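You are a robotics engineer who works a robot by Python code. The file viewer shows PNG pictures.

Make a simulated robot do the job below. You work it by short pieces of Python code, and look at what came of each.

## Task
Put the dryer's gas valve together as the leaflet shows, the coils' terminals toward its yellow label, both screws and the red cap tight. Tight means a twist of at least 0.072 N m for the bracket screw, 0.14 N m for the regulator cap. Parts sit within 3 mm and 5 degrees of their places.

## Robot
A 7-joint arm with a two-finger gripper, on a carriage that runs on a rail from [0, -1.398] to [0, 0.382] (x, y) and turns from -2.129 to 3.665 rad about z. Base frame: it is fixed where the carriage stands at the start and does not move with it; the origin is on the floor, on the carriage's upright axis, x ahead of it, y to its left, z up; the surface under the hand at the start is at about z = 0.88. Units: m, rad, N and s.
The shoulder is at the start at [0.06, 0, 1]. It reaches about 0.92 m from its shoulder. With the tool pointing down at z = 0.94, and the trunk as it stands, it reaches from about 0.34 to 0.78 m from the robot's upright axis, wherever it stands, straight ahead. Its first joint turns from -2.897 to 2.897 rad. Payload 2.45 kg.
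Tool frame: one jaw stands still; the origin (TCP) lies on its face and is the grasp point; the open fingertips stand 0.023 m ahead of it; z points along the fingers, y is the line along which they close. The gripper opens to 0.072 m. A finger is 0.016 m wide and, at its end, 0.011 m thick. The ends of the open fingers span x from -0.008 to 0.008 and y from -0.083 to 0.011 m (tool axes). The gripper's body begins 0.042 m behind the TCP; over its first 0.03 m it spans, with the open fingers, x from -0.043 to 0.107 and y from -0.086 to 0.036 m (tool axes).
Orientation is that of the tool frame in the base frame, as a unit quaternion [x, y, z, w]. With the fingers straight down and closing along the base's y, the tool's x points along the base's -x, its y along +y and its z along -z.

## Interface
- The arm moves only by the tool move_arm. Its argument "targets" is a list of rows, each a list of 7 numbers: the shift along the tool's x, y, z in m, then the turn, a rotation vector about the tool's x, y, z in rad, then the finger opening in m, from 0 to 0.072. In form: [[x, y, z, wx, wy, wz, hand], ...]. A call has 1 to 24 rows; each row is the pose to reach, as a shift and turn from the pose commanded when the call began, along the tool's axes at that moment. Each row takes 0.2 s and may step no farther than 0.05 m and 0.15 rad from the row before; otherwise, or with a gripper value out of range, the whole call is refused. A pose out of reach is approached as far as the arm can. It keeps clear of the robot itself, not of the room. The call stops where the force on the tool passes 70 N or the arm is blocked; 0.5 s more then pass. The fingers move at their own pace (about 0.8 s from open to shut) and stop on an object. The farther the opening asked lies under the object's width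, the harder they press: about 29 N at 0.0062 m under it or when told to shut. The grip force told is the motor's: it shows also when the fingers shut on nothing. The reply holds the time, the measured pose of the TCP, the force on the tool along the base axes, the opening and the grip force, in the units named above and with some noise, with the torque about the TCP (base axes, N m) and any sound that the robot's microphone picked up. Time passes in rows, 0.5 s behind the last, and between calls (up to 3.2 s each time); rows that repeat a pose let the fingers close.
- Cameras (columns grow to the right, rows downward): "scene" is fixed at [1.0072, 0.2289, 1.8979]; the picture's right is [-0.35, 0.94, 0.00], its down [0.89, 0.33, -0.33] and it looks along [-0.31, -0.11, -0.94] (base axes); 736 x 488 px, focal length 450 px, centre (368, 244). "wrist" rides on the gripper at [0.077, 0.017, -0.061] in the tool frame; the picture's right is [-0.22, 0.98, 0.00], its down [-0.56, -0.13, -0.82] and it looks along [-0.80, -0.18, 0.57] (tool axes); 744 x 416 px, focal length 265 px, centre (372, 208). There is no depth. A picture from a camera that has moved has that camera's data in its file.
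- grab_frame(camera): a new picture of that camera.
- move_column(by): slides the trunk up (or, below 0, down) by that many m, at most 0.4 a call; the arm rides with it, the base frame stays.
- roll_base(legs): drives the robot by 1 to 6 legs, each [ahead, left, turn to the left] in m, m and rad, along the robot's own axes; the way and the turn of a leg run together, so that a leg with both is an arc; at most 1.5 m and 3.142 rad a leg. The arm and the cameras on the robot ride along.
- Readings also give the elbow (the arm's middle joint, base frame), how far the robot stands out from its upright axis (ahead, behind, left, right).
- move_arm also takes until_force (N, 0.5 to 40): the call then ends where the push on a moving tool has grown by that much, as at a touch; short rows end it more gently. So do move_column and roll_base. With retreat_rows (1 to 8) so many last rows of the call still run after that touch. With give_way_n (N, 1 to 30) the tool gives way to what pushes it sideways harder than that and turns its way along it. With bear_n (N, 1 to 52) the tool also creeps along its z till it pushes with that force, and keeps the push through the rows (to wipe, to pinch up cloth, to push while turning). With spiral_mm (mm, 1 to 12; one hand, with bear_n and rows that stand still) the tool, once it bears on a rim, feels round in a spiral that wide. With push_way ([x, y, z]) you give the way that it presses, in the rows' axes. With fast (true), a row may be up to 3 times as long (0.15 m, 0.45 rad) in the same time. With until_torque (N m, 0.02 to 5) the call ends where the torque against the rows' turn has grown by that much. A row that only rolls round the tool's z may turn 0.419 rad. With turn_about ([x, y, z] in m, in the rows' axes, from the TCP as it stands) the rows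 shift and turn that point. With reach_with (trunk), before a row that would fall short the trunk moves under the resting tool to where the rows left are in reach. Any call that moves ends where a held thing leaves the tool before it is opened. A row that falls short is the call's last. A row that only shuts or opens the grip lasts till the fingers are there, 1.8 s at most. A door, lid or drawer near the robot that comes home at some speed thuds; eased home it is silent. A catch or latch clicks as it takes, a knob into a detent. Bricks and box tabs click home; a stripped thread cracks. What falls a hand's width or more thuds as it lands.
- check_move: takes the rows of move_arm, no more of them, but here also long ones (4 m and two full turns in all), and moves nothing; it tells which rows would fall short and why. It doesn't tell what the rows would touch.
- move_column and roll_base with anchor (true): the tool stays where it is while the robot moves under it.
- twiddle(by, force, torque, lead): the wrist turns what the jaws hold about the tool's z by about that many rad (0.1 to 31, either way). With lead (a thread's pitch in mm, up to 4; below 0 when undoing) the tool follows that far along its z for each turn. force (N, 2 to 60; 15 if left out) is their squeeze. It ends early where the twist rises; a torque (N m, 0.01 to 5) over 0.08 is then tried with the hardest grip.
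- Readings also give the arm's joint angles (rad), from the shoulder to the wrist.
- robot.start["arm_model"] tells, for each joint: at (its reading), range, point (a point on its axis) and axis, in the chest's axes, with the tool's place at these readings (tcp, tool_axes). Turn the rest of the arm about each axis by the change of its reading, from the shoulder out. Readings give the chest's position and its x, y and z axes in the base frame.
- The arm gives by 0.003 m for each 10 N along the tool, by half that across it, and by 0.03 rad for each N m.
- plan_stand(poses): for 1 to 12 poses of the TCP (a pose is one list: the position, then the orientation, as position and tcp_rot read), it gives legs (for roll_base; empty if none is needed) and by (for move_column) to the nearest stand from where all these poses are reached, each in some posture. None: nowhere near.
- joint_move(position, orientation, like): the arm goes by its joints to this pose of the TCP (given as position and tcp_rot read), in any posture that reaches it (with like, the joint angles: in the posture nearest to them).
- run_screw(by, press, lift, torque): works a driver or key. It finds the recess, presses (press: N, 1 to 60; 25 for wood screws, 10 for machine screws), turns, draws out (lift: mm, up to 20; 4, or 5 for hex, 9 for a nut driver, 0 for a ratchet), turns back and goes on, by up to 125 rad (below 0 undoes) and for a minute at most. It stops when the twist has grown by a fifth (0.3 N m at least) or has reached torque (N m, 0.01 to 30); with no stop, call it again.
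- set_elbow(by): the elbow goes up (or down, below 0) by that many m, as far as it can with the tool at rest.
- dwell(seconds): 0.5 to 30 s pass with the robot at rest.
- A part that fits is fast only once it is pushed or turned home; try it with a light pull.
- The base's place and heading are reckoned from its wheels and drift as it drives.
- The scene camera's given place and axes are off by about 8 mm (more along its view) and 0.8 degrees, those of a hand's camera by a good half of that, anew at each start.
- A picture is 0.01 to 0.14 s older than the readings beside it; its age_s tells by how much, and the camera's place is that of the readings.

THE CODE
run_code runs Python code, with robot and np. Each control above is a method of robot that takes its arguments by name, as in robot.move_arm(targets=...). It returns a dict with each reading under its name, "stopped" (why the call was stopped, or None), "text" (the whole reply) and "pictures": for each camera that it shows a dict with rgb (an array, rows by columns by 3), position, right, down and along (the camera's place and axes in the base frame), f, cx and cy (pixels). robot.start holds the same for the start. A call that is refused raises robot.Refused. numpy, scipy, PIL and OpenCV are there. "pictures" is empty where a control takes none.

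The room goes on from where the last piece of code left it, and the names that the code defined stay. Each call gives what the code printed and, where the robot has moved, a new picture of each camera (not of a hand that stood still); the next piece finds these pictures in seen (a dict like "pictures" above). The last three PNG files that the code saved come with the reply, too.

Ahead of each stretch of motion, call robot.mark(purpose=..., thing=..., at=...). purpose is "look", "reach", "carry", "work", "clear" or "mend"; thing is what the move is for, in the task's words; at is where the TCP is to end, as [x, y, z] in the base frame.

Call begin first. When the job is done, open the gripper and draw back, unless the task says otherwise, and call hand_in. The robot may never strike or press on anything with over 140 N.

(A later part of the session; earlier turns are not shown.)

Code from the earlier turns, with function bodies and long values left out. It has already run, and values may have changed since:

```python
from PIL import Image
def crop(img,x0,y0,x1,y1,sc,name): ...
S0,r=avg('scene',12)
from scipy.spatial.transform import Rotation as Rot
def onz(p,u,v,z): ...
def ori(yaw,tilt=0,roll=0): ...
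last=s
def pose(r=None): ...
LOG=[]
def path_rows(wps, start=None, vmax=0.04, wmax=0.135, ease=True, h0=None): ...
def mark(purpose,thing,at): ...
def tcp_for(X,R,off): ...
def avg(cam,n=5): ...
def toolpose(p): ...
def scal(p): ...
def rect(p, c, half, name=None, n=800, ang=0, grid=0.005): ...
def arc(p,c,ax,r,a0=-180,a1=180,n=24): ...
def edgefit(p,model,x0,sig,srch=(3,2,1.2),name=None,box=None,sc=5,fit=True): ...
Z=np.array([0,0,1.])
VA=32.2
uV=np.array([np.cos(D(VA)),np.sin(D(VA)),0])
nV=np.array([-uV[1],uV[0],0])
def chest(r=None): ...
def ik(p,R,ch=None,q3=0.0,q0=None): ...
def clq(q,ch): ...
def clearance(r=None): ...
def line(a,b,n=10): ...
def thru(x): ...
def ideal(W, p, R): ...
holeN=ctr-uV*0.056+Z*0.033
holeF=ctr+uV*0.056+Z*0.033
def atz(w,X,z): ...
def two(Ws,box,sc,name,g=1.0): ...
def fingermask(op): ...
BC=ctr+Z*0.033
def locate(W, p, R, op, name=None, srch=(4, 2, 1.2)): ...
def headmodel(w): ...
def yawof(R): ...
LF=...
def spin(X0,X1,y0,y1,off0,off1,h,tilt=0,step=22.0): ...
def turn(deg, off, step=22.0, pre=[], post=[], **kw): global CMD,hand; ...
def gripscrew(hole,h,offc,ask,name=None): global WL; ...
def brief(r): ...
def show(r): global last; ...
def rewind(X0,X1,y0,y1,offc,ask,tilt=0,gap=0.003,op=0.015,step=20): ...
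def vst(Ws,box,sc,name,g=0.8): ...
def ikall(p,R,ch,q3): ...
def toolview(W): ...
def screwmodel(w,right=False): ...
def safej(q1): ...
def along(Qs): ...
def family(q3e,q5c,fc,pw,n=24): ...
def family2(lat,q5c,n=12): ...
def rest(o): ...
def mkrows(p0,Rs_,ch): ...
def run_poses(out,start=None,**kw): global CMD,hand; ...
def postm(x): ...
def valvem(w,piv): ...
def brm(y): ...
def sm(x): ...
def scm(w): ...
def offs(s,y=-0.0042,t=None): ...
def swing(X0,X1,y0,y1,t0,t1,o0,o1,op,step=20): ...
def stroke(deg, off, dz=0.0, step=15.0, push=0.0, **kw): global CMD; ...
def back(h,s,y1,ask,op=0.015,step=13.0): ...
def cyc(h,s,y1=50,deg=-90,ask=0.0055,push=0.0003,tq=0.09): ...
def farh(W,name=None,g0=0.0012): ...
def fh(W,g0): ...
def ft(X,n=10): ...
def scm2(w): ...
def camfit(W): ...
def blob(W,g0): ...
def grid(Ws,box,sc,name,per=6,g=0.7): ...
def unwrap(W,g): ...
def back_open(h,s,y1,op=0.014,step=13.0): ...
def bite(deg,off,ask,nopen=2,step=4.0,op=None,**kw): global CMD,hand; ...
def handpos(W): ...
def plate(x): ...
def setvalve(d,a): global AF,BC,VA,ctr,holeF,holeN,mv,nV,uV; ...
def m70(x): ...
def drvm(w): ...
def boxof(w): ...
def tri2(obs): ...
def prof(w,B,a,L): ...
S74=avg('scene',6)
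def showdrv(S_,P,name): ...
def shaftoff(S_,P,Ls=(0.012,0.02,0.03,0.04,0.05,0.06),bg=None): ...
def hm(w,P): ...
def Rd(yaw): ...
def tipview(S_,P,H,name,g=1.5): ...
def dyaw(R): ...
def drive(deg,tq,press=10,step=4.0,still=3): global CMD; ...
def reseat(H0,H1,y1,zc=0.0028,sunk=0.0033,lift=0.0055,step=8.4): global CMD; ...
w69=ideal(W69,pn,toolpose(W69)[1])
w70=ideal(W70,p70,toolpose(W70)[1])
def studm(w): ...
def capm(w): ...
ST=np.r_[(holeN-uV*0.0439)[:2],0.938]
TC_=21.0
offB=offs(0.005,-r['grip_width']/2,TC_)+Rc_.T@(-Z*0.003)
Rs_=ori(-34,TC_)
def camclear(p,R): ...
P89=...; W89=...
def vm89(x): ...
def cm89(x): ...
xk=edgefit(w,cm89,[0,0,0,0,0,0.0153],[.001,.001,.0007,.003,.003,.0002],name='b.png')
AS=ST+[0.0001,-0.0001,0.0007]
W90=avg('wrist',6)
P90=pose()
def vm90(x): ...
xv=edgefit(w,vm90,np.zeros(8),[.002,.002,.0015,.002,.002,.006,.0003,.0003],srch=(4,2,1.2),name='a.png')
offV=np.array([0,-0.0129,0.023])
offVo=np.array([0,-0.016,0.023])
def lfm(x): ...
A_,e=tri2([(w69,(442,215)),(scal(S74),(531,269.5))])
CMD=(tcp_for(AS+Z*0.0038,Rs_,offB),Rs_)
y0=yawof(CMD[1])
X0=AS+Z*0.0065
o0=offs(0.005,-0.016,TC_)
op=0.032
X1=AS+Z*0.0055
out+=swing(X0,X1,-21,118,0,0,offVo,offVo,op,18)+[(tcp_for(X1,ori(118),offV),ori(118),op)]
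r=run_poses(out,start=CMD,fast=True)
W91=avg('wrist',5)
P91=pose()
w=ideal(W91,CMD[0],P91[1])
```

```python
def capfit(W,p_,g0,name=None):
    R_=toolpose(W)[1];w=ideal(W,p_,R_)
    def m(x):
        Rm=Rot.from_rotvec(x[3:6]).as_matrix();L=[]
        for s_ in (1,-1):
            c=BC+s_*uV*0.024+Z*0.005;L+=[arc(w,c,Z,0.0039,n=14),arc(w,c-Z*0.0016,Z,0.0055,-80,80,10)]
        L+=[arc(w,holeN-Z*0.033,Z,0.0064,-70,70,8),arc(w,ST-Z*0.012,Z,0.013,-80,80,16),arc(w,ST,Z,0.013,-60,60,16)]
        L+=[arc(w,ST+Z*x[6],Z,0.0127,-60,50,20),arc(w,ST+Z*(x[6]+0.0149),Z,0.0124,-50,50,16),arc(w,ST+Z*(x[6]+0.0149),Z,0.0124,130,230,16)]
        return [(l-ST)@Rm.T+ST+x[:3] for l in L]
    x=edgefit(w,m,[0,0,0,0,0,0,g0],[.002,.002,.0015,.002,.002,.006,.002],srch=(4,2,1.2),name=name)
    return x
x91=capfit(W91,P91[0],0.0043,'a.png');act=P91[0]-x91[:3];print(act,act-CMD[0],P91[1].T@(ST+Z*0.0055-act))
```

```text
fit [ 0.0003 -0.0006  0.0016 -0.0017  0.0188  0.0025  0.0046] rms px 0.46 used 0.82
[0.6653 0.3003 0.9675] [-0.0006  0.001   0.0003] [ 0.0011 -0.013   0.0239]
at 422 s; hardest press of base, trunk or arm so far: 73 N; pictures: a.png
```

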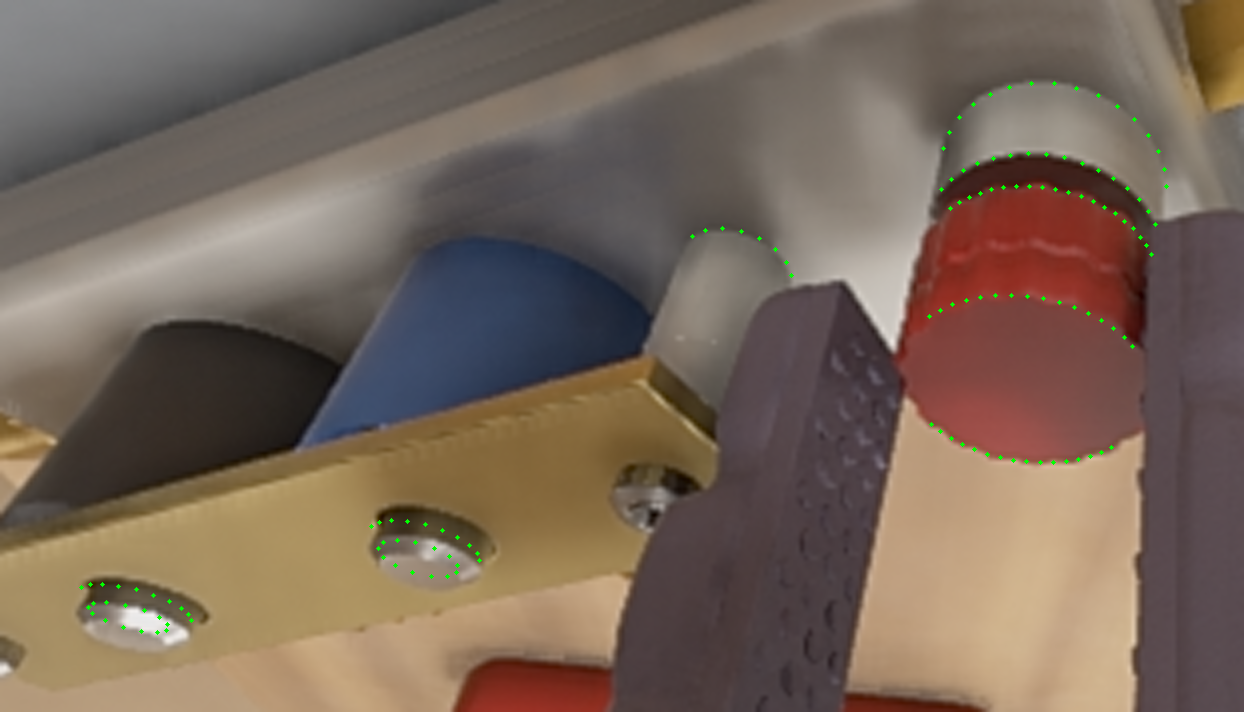

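```python
R_=CMD[1];CMD=(CMD[0]+Z*0.001-R_[:,1]*0.0006-R_[:,0]*0.0005,R_)
pg=tcp_for(AS+Z*0.0055,R_,offV)
r=run_poses([(pg,R_,0.032),(pg,R_,0.0)],start=CMD)
KW=[avg('wrist',3)]
assert 0.024<r['grip_width']<0.028 and np.linalg.norm(r['force'])<8
r=stroke(-215,offV,dz=0.0009,push=0.0005,step=13,fast=True,until_torque=0.14)
KW.append(avg('wrist',4))
two(KW,(260,70,420,220),4,'a.png',0.75)
def capgap(W,g0,name=None):
    R_=toolpose(W)[1];w=ideal(W,tcp_for(ST+Z*(g0+0.002),R_,offV),R_)
    def m(x):
        L=[arc(w,ST-Z*0.012,Z,0.013,-80,80,16),arc(w,ST,Z,0.013,-60,50,16),arc(w,ST+Z*(x[3]+0.0149),Z,0.0124,-50,50,16),arc(w,ST+Z*(x[3]+0.0149),Z,0.0124,130,230,16)]
        if g0<0.0015: L.pop(1)
        return [l+x[:3] for l in L]
    return edgefit(w,m,[0,0,0,g0],[.0005,.0005,.002,.002],srch=(3,2,1.2),name=name)
capgap(KW[0],0.0044);capgap(KW[1],0.0036,'b.png')
```

```text
p [0.6654, 0.2995, 0.9663] F [0.8, 1.0, -0.8] M [0.05, -0.08, -0.01] g 0.0257 29.2 q3 0.323 q7 -2.021 cl 0.078 []
  p [0.6899, 0.3033, 0.9662] F [-0.4, -0.7, -0.1] M [-0.02, 0.0, 0.06] g 0.0257 28.9 q3 -0.641 q7 1.052 cl 0.06 []
fit [ 0.0003 -0.0017  0.0016  0.0044] rms px 0.33 used 0.94
fit [0.0003 0.0007 0.0005 0.0039] rms px 0.32 used 0.89
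at 429 s; hardest press of base, trunk or arm so far: 73 N; pictures: scene, wrist, a.png, b.png
```

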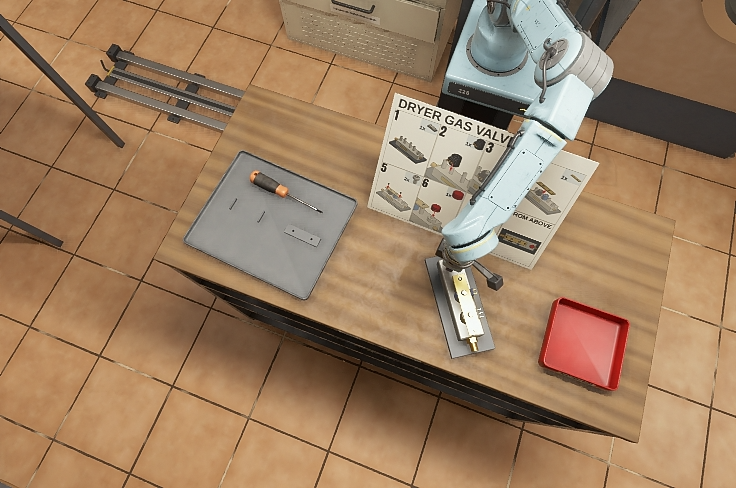

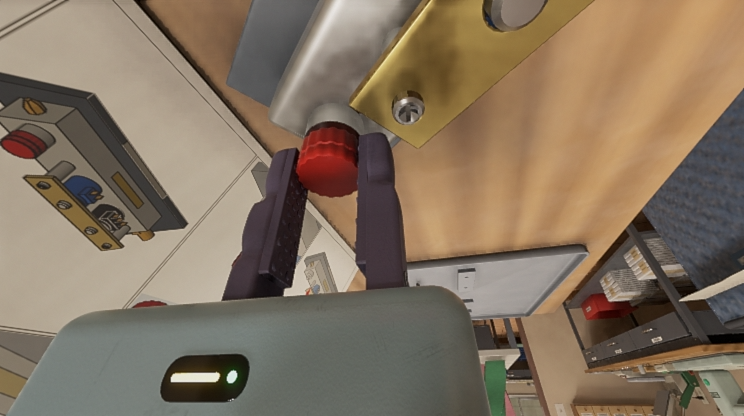

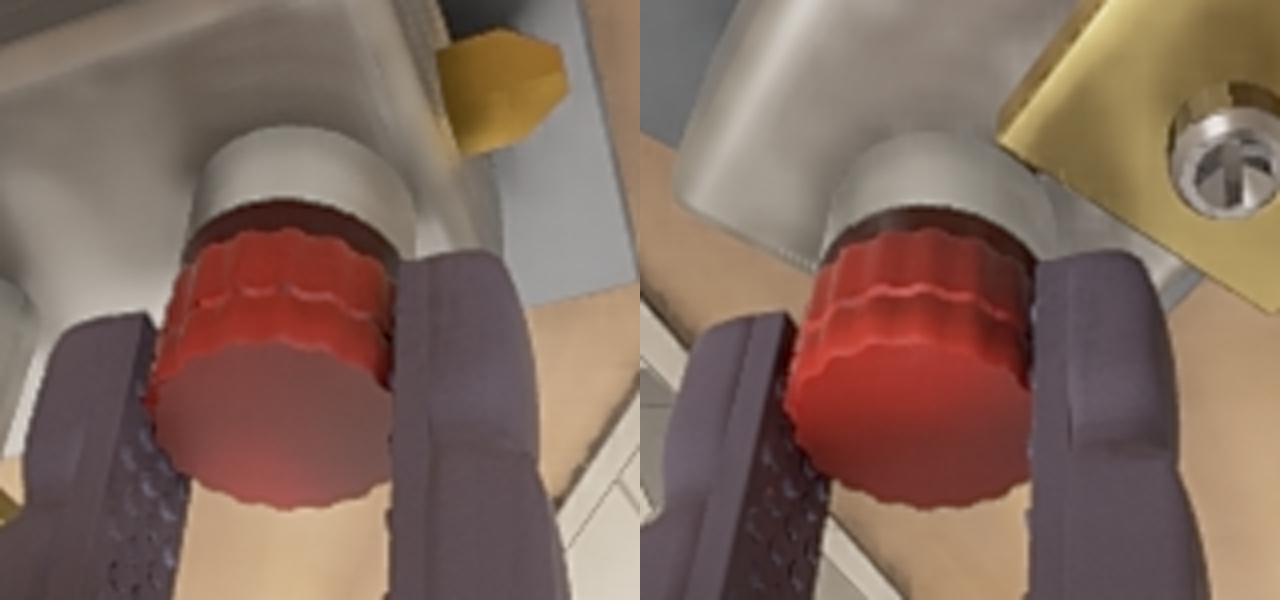

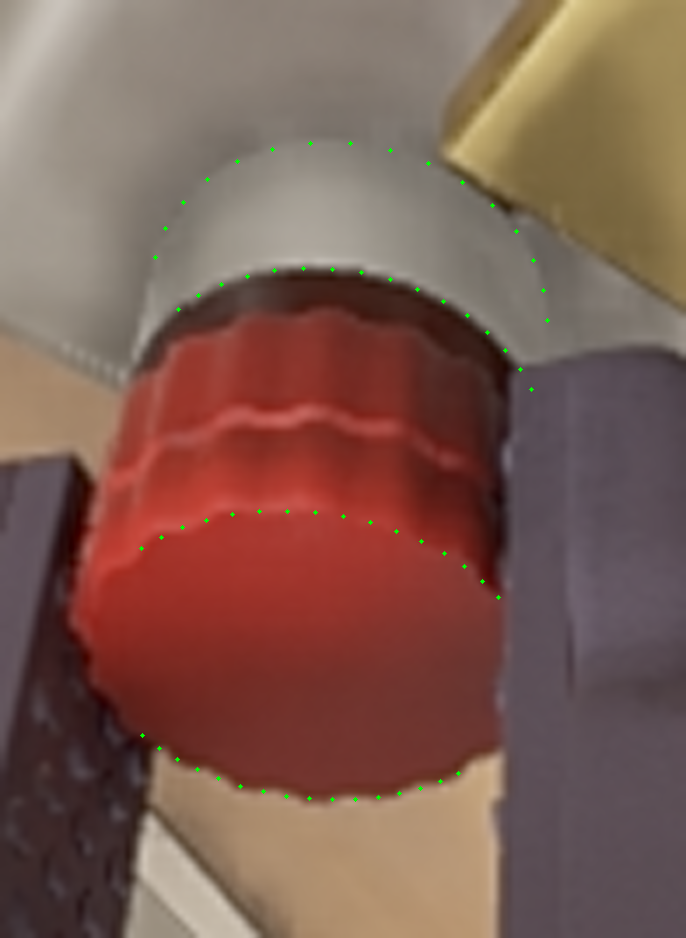

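```python
def capcycle(h,tq=0.12,y1=120,deg=-203):
    y0=yawof(CMD[1]);y0=(y0+180)%360-180;X=AS+Z*h;op=0.032
    out=[(CMD[0],CMD[1],op),(tcp_for(X,ori(y0),offVo),ori(y0),op)]+swing(X,X,y0,y1,0,0,offVo,offVo,op,19)+[(tcp_for(X,ori(y1),offV),ori(y1),op),(tcp_for(X,ori(y1),offV),ori(y1),0.0)]
    r=run_poses(out,start=CMD,fast=True)
    if r['stopped'] or not 0.024<r['grip_width']<0.028 or np.linalg.norm(r['force'])>8 or clearance()<0.035: print('CHECK');return False
    r=stroke(deg,offV,dz=0.0008,push=0.0002,step=8.5,until_torque=tq)
    KW.append(avg('wrist',3))
    return not r['stopped'] and np.linalg.norm(r['force'])<8 and clearance()>0.035
g_=0.0038
for i in range(3):
    ok=capcycle(0.005-0.0004*i)
    g_=capgap(KW[-1],g_-0.0008)[3]
    if not ok: break
two(KW[-4:],(285,85,375,205),4,'a.png',0.75)
```

```text
p [0.6663, 0.2978, 0.967] F [2.4, 0.8, 0.5] M [-0.02, 0.0, 0.03] g 0.0257 29.2 q3 0.316 q7 -2.061 cl 0.077 []
  p [0.6901, 0.3072, 0.9649] F [3.1, -0.5, 0.4] M [0.03, -0.05, 0.07] g 0.0257 28.8 q3 -0.578 q7 0.862 cl 0.063 []
fit [0.0004 0.0009 0.0016 0.0024] rms px 0.38 used 0.92
  p [0.6654, 0.2987, 0.9662] F [1.2, 1.1, 0.5] M [0.04, 0.0, 0.04] g 0.0257 29.0 q3 0.305 q7 -2.068 cl 0.078 []
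  p [0.6896, 0.3056, 0.965] F [1.3, -2.6, 2.9] M [-0.05, 0.09, 0.05] g 0.0257 29.1 q3 -0.56 q7 0.873 cl 0.063 []
fit [0.0004 0.0015 0.0009 0.0003] rms px 0.42 used 0.8
  p [0.6649, 0.2987, 0.9659] F [0.9, 0.0, 0.1] M [0.02, 0.0, 0.02] g 0.026 29.1 q3 0.347 q7 -2.042 cl 0.076 []
  p [0.6903, 0.305, 0.9652] F [0.6, -2.8, 0.2] M [0.0, 0.02, 0.09] g 0.026 29.1 q3 -0.545 q7 0.887 cl 0.064 []
fit [ 0.0003  0.0012  0.0018 -0.0026] rms px 0.39 used 0.94
at 461 s; hardest press of base, trunk or arm so far: 73 N; pictures: scene, wrist, a.png
```

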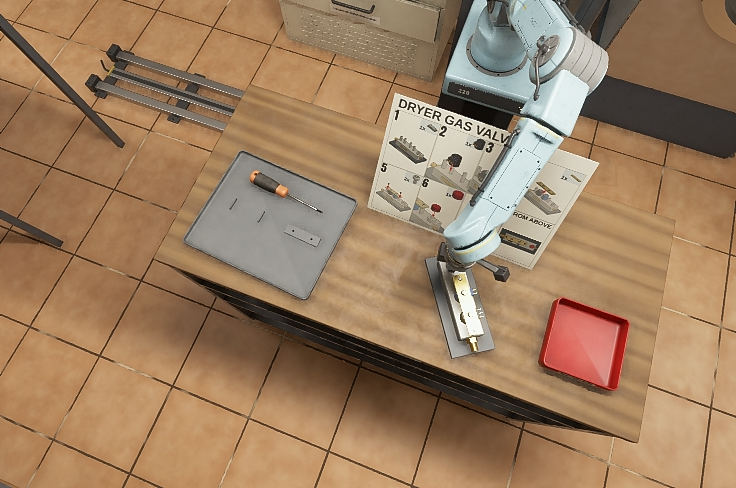

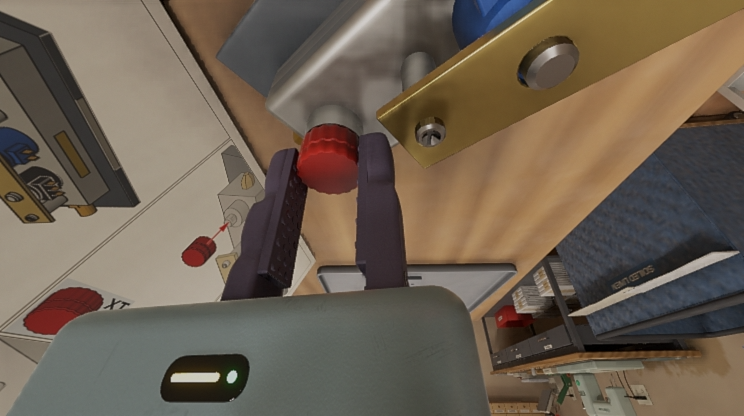

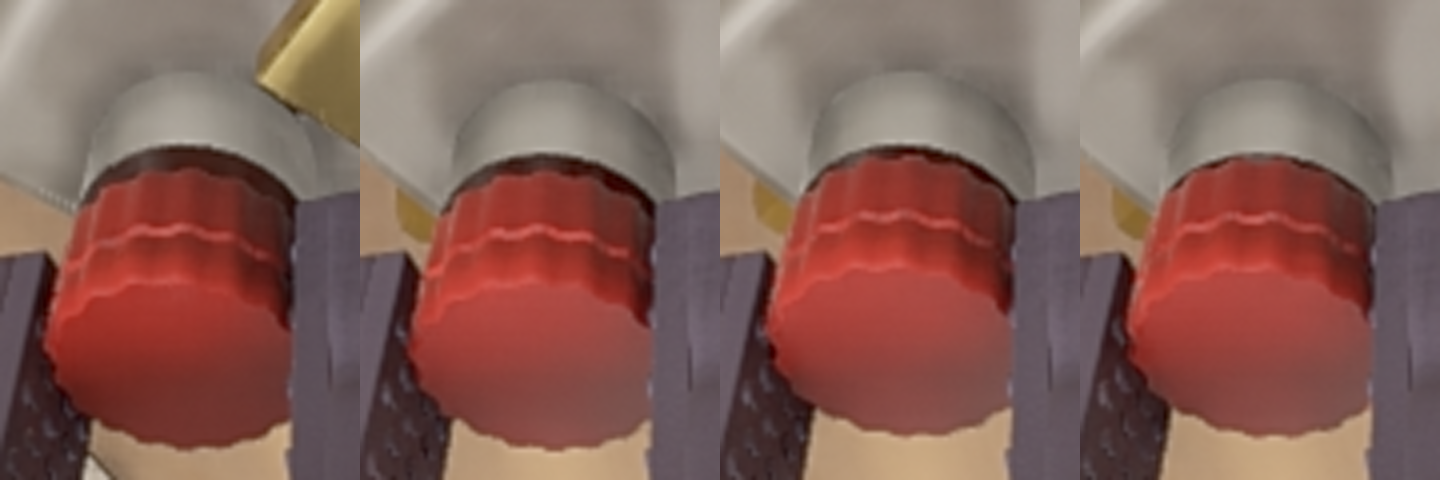

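```python
ok=capcycle(0.0036,tq=0.18)
two(KW[-3:],(285,85,375,205),5,'a.png',0.75)
print(last['text'])
```

```text
p [0.6655, 0.2993, 0.9656] F [0.9, -0.7, 0.4] M [0.0, -0.02, -0.01] g 0.026 28.8 q3 0.328 q7 -2.044 cl 0.078 []
  p [0.69, 0.3056, 0.9637] F [0.5, -2.9, -1.0] M [0.03, 0.0, 0.15] g 0.026 28.7 q3 -0.553 q7 0.88 cl 0.064 []
t: 469.7
position: [0.69, 0.3056, 0.9637]
tcp_rot: [0.664, 0.748, 0.0, 0.001]
force: [0.5, -2.9, -1.0]
moment: [0.03, 0.0, 0.15]
grip_width: 0.026
grip_force: 28.7
joint angles: [-0.379, 1.005, -0.553, 1.265, 0.216, 1.196, 0.88]
elbow: [0.4017, 0.3622, 1.2875]
joints allow a turn about the tool's z of: [3.316, -4.538]
trunk travel left (down, up): [-0.582, 0.008]
robot x, y, heading: [0.0005, 0.2432, 0.004]
stands out: [0.753, 0.228, 0.35, 1.851]
chest position: [0.0001, 0.241, 1.0985]
chest axes: [[1.0, 0.004, -0.0001], [-0.004, 1.0, 0.0002], [0.0001, -0.0002, 1.0]]
hardest press of base, trunk or arm so far: 73 N
stops so far: 1
at 470 s; hardest press of base, trunk or arm so far: 73 N; pictures: scene, wrist, a.png
```

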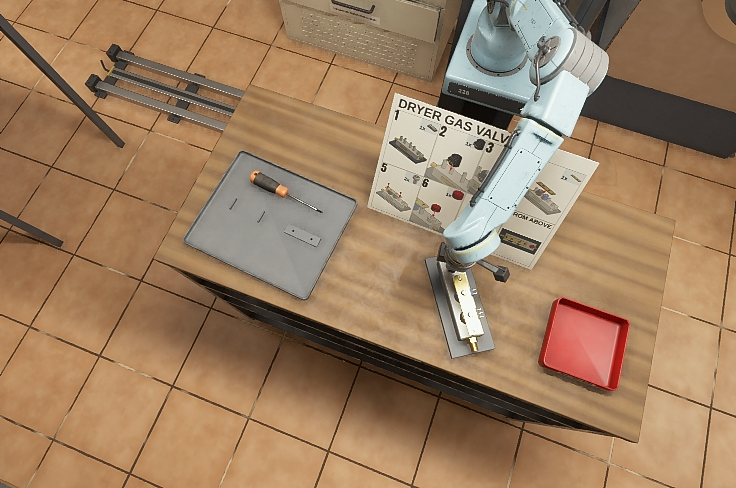

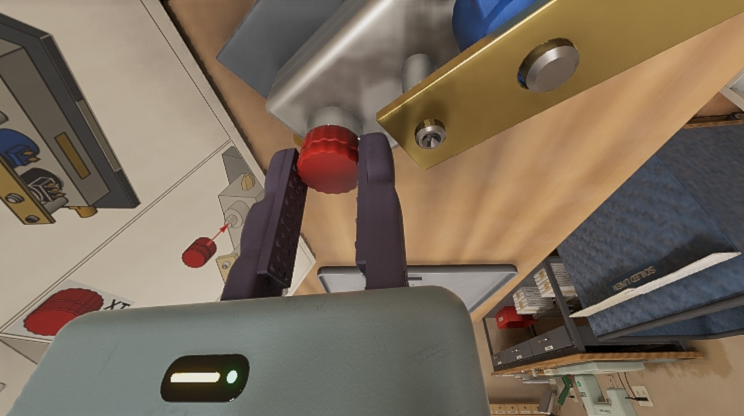

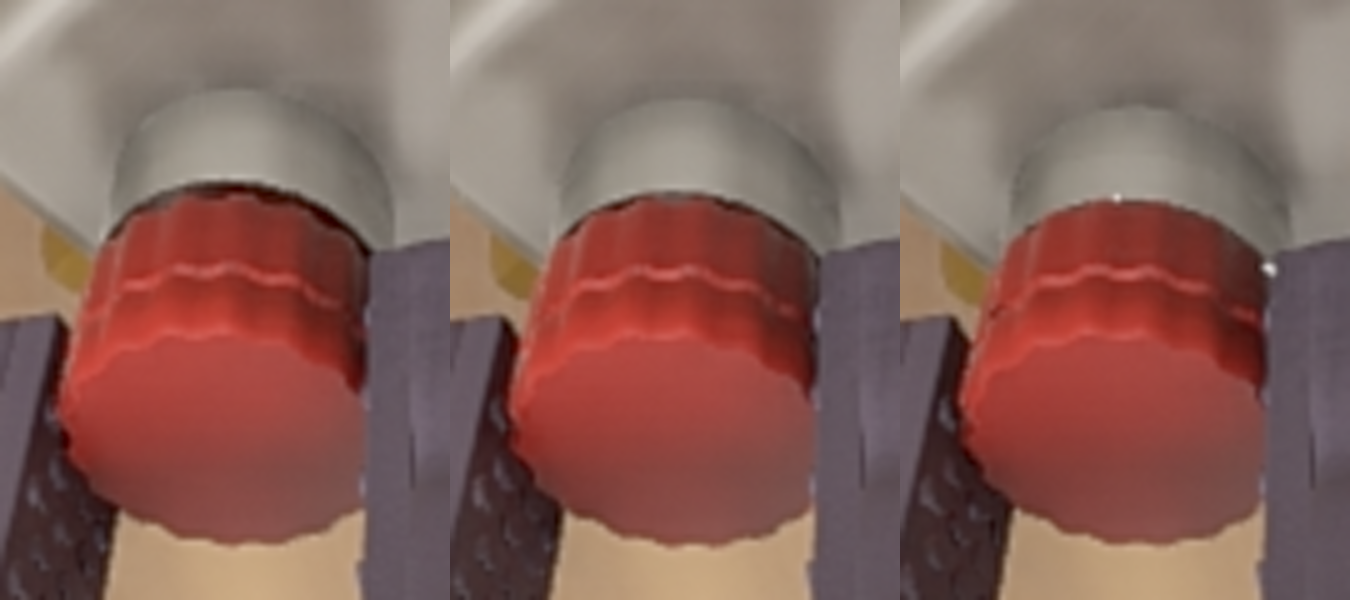

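```python
r=stroke(-39,offV,dz=0.0001,step=3,until_torque=0.15)
KW.append(avg('wrist',4))
two(KW[-2:],(285,85,375,205),5,'a.png',0.75)
print(last['text']);print(np.array(r['moment'])-np.cross(AS+Z*0.01-pose()[0],r['force']))
```

```text
p [0.6889, 0.299, 0.9646] F [0.1, 0.1, -0.6] M [-0.01, 0.01, -0.12] g 0.0254 28.5 q3 -0.703 q7 1.354 cl 0.054 ['stopped in row 12: the torque grew by the amount asked; the commanded pose is now the measured one']
STOPPED after -34.168093508347084 stopped in row 12: the torque grew by the amount asked; the commanded pose is now the measured one
t: 474.0
position: [0.6889, 0.299, 0.9646]
tcp_rot: [0.853, 0.521, -0.001, 0.0]
force: [0.1, 0.1, -0.6]
moment: [-0.01, 0.01, -0.12]
grip_width: 0.0254
grip_force: 28.5
joint angles: [-0.438, 1.044, -0.703, 1.276, 0.344, 1.251, 1.354]
elbow: [0.4015, 0.3762, 1.2761]
joints allow a turn about the tool's z of: [2.793, -5.236]
trunk travel left (down, up): [-0.581, 0.009]
robot x, y, heading: [0.0005, 0.2432, 0.004]
stands out: [0.768, 0.228, 0.35, 1.851]
chest position: [0.0, 0.2412, 1.0984]
chest axes: [[1.0, 0.004, 0.0], [-0.004, 1.0, 0.0], [0.0, 0.0, 1.0]]
hardest press of base, trunk or arm so far: 73 N
stops so far: 1
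stopped in row 12: the torque grew by the amount asked; the commanded pose is now the measured one
[-0.0078  0.0185 -0.1182]
at 474 s; hardest press of base, trunk or arm so far: 73 N; pictures: scene, wrist, a.png
```

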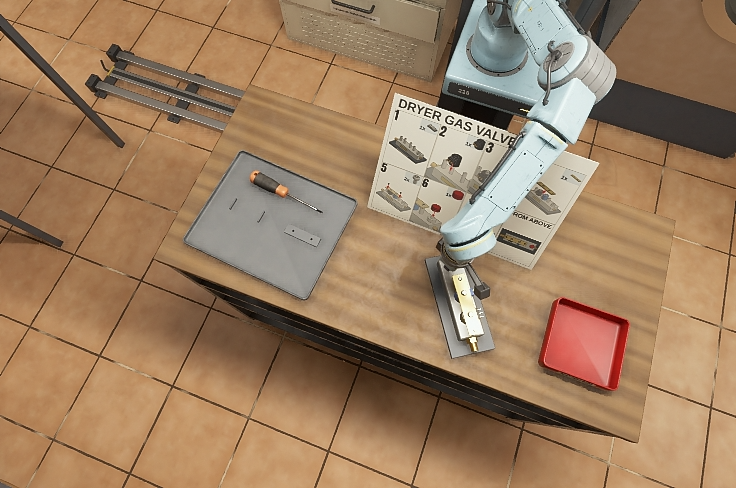

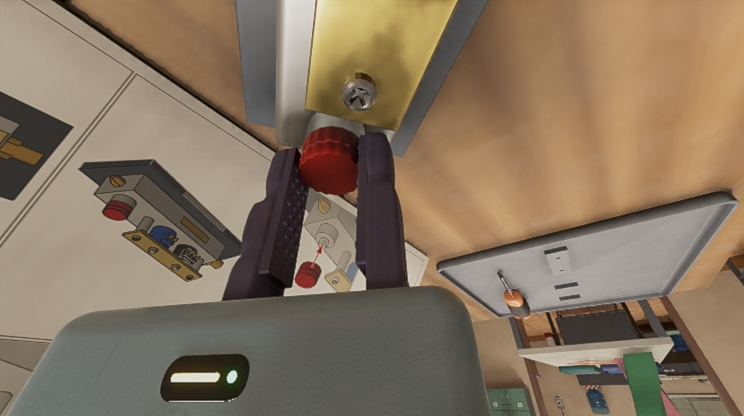

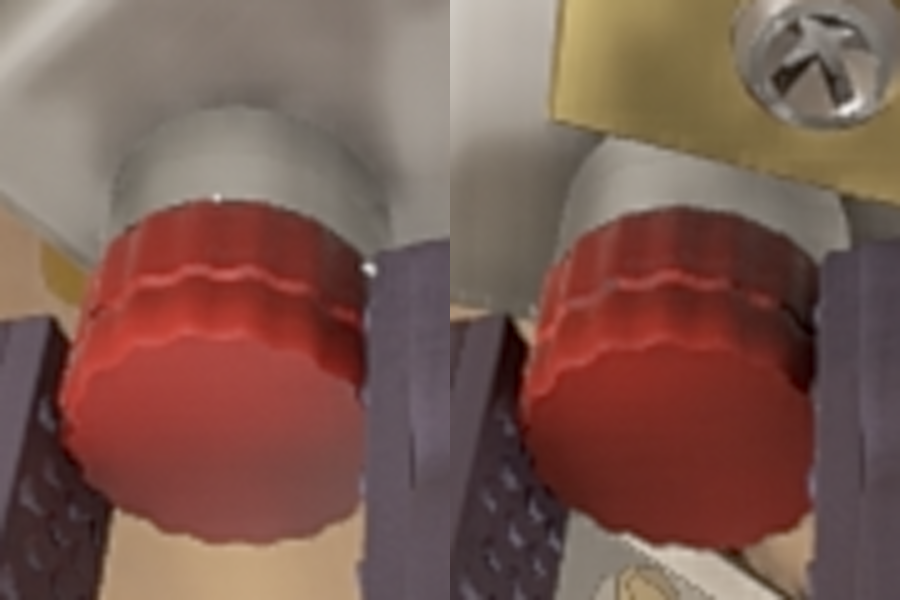

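```python
r=stroke(-5,offV,step=1.25,until_torque=0.5)
KW.append(avg('wrist',4))
two(KW[-3:],(285,85,375,205),5,'a.png',0.75)
print(np.array(r['moment'])-np.cross(AS+Z*0.01-pose()[0],r['force']),yawof(pose()[1]))
```

```text
p [0.6887, 0.2985, 0.9646] F [1.9, 0.1, -0.1] M [-0.03, -0.06, 0.51] g 0.0253 28.7 q3 -0.719 q7 1.407 cl 0.054 []
[-0.0309 -0.0287  0.5242] -120.82284355534367
at 476 s; hardest press of base, trunk or arm so far: 73 N; pictures: scene, wrist, a.png
```

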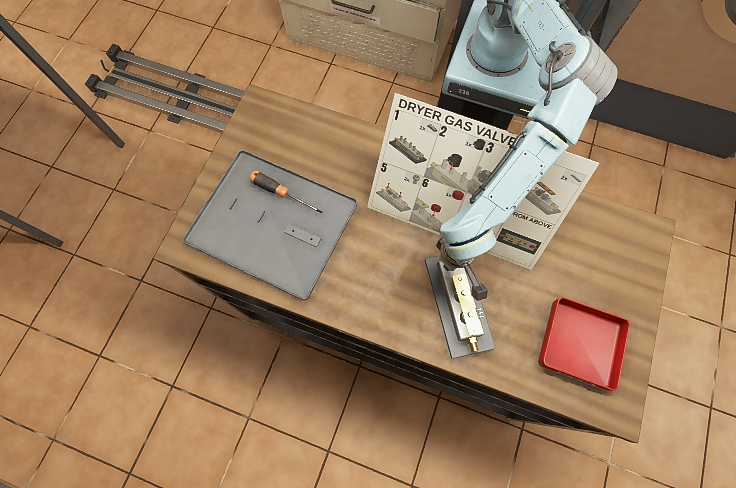

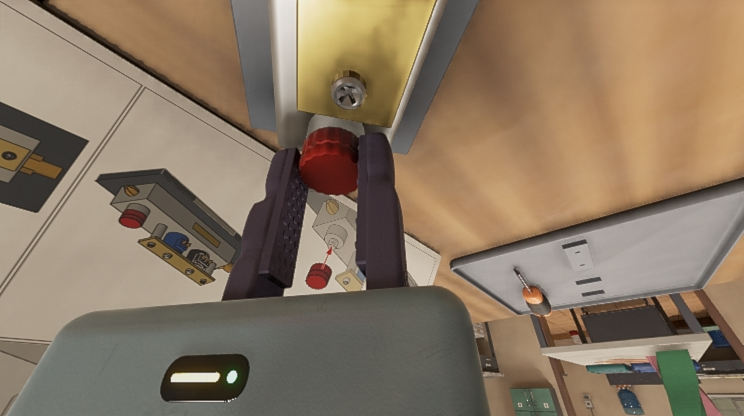

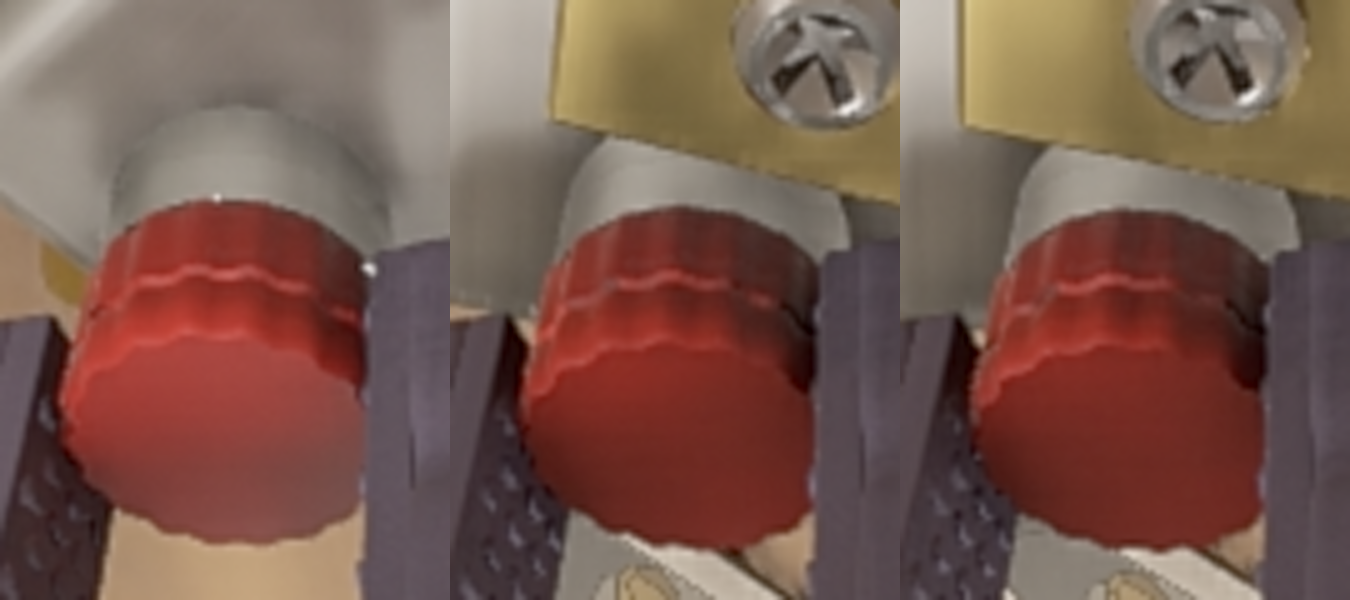

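```python
R_=CMD[1];pe=np.array([0.712,0.41,1.085]);Re=ori(-66)
mark('clear','red cap',pe)
out=[(CMD[0],R_,0.032)]+path_rows([(CMD[0]+R_[:,1]*0.003+Z*0.006,R_,0.032),(CMD[0]+R_[:,1]*0.003+Z*0.045,R_,0.034),(pe,Re,0.06)],CMD,0.025,0.13,h0=0.032)
q,e=ik(pe,Re,q3=-0.5);print(q.round(2),e,clq(q,chest()),min(camclear(o[0],o[1]) for o in out))
assert e<1e-3 and clq(q,chest())>0.05
r=run_poses(out,start=CMD)
W92=avg('wrist',8);S92=avg('scene',6);P92=pose()
crop(W92['rgb'],190,0,520,190,4,'a.png')
two([S0,S92],(150,70,680,450),1.35,'b.png')
print([l['text'] for l in LOG[-45:] if 'sound' in l['text'] or 'crack' in l['text'] or 'thud' in l['text']])
```

```text
[-0.44  0.98 -0.5   0.88 -0.07  1.63  0.72] 3.3080649330941014e-10 0.097 0.047
  p [0.7122, 0.4109, 1.0843] F [0.5, 1.0, 0.2] M [0.02, 0.01, 0.01] g 0.0595 0.0 q3 -0.504 q7 0.71 cl 0.097 []
[]
at 479 s; hardest press of base, trunk or arm so far: 73 N; pictures: scene, wrist, a.png, b.png
```

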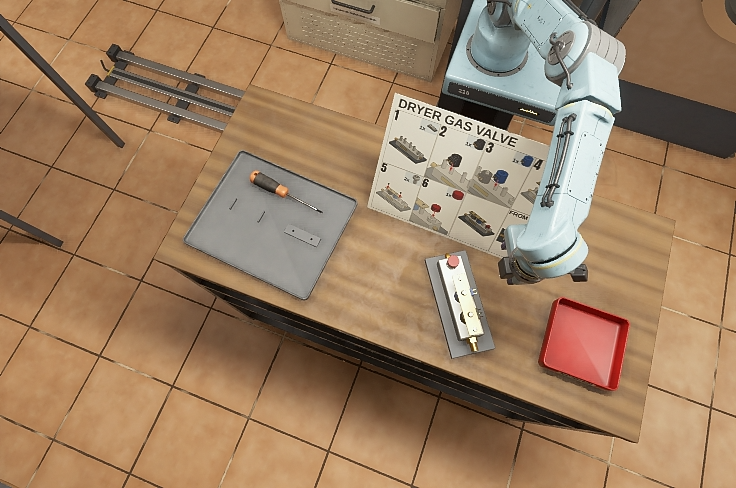

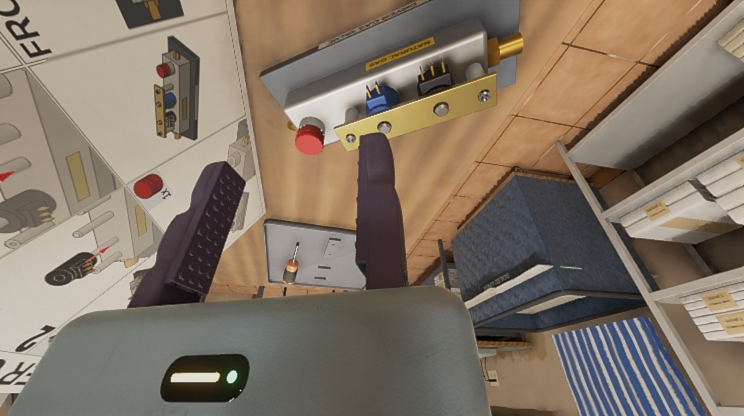

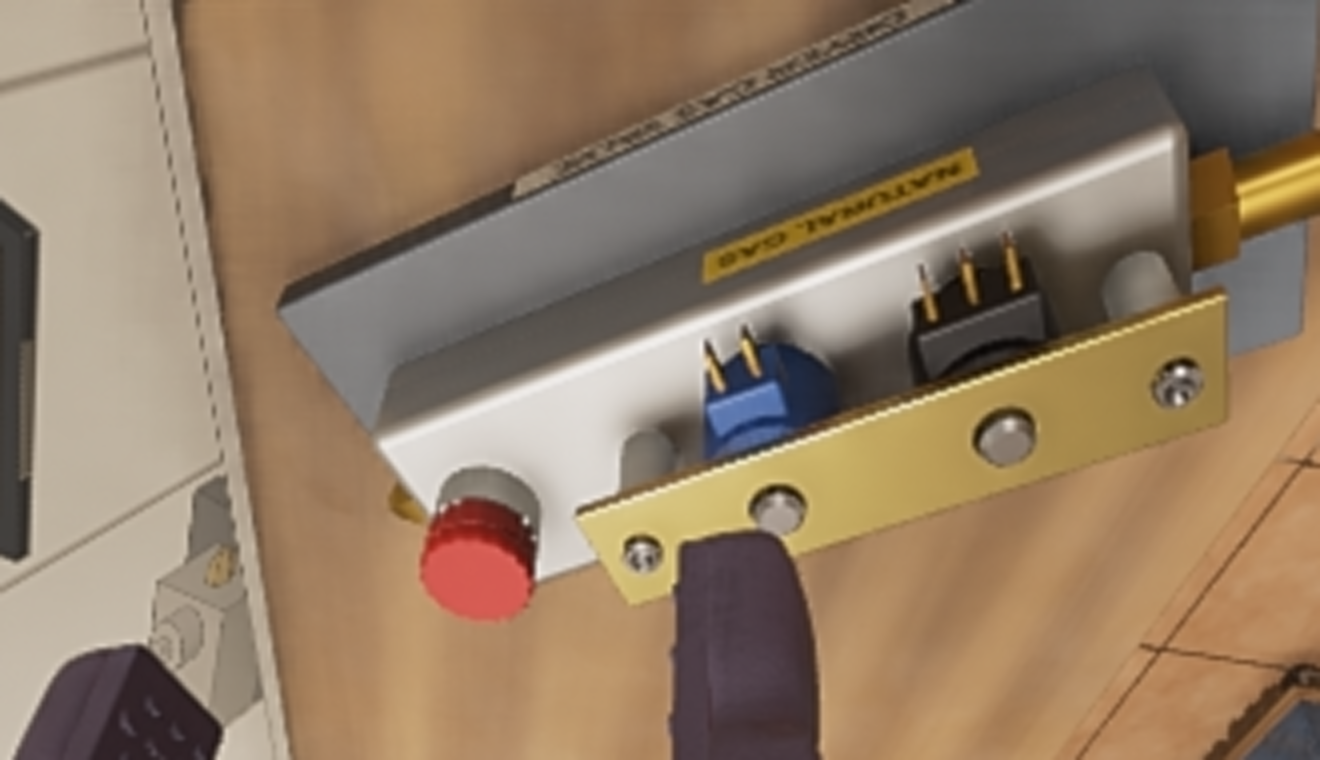

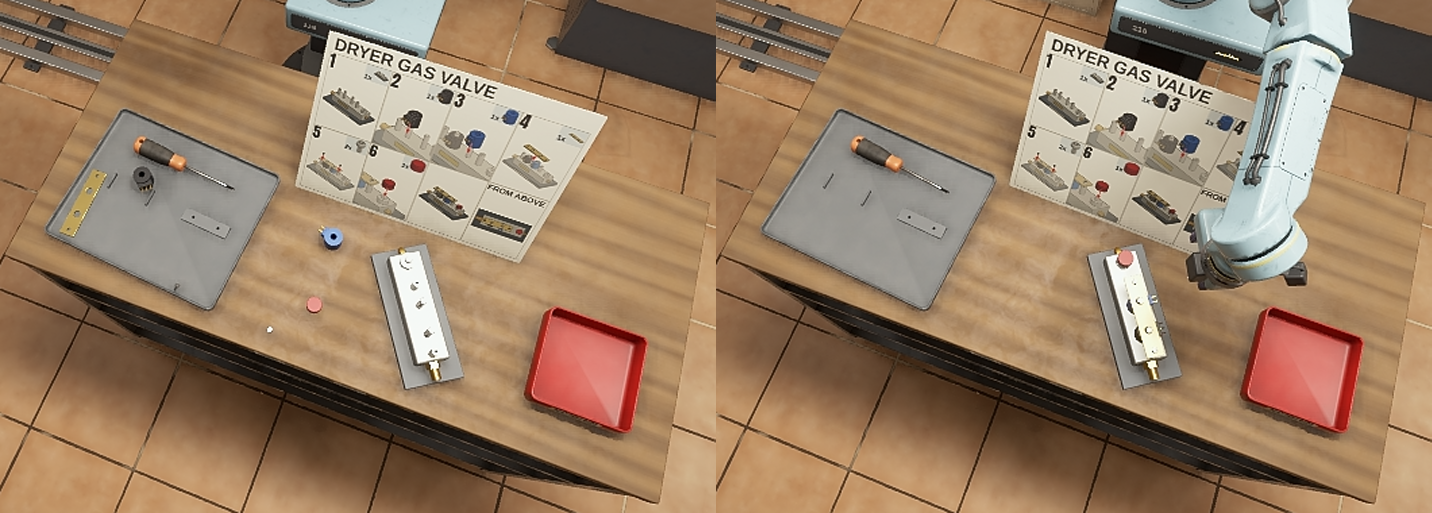

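```python
w=ideal(W92,*P92)
def vm92(x):
    Rm=Rot.from_rotvec(x[3:6]).as_matrix();L=[]
    for s_ in (1,-1):
        c=BC+s_*uV*0.024+Z*0.005;L+=[arc(w,c-Z*0.0016,Z,0.0055,-120,120,14)]
    for H in (holeN,holeF): L+=[arc(w,H+Z*0.0002,Z,0.00445,-80,80,10),arc(w,H+Z*0.003,Z,0.00445,110,250,8)]
    L+=[arc(w,ST-Z*0.012,Z,0.013,-70,70,12),arc(w,ST+Z*0.0149,Z,0.0124,100,260,12),line(BC+nV*0.014-uV*0.064-Z*0.003,BC+nV*0.014+uV*0.064-Z*0.003,30),line(BC-nV*0.014-uV*0.01,BC-nV*0.014+uV*0.064,20)]
    return [(l-BC)@Rm.T+BC+x[:3] for l in L]
x=edgefit(w,vm92,np.zeros(6),[.002,.002,.001,.002,.002,.01],srch=(3,2,1.2),name='c.png')
for nm,s_ in (('a.png',-1),('b.png',1)):
    c=BC+Rot.from_rotvec(x[3:6]).apply(s_*uV*0.024+nV*0.02)+x[:3]
    ims=[rect(w,np.r_[c[:2],z+x[2]],0.022,n=620,ang=VA+np.rad2deg(x[5])) for z in (0.9475,0.951)]
    Image.fromarray(np.hstack(ims)).save(nm)
print((w['position']-BC)@uV,(w['position']-BC)@nV,w['position'][2])
```

```text
fit [ 0.0019 -0.0026 -0.0039  0.0074  0.0267 -0.0209] rms px 0.5 used 0.78
0.018186328084248 0.14124732076733618 1.1449589467907437
at 479 s; hardest press of base, trunk or arm so far: 73 N; pictures: c.png, a.png, b.png
```

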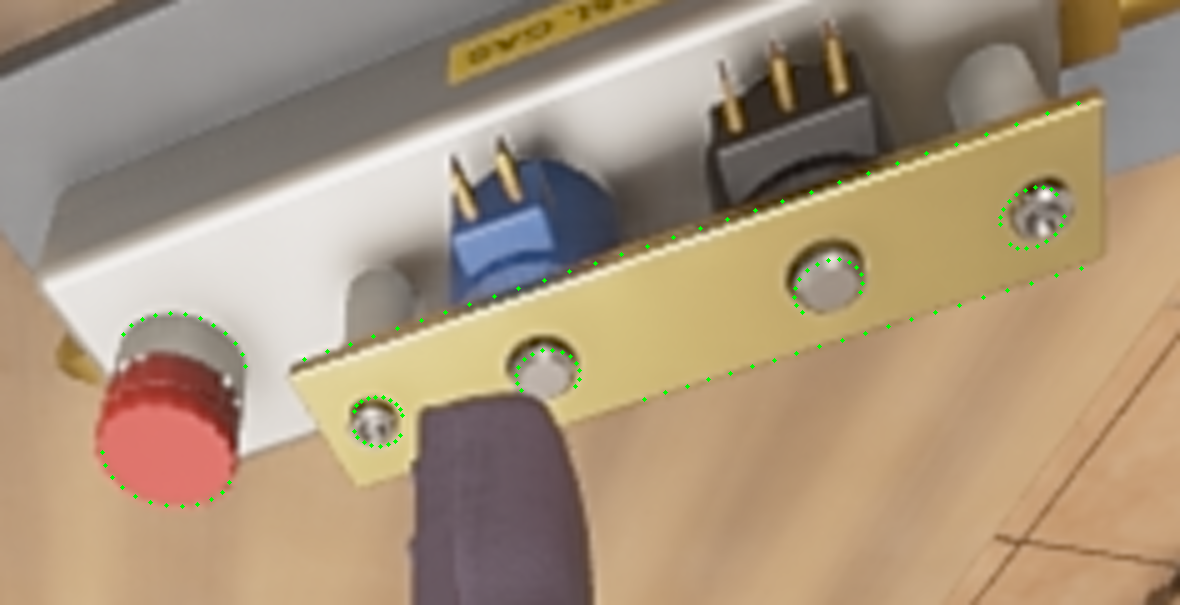

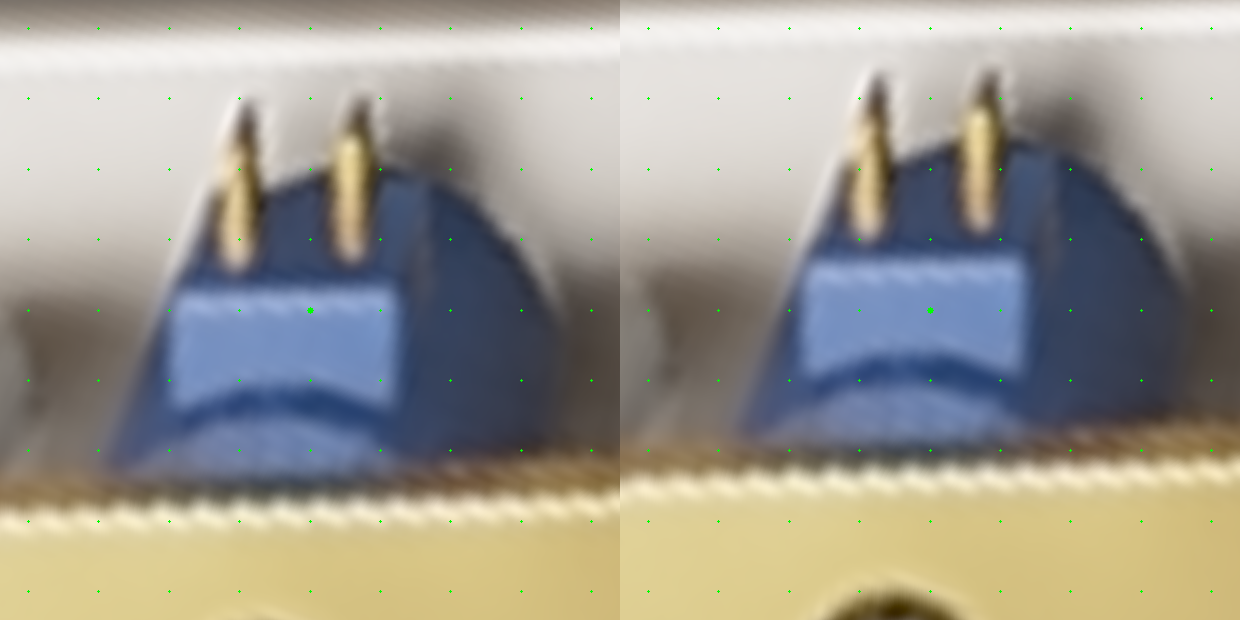

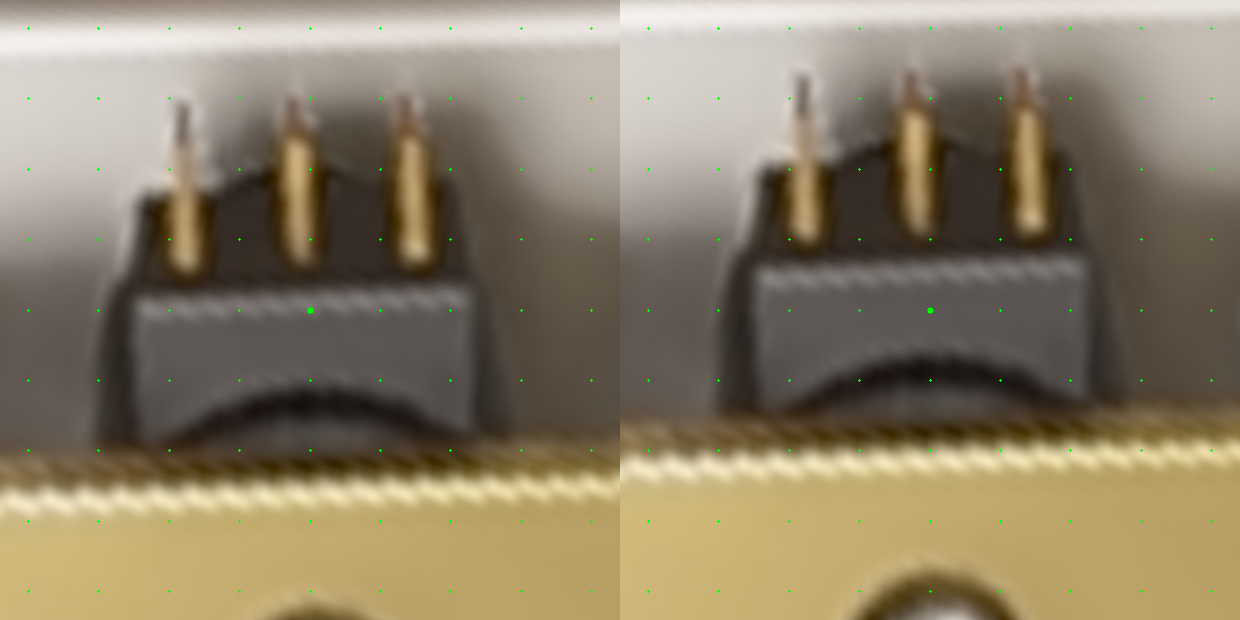

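Request:
hand_in()

```text
Handed in.
```

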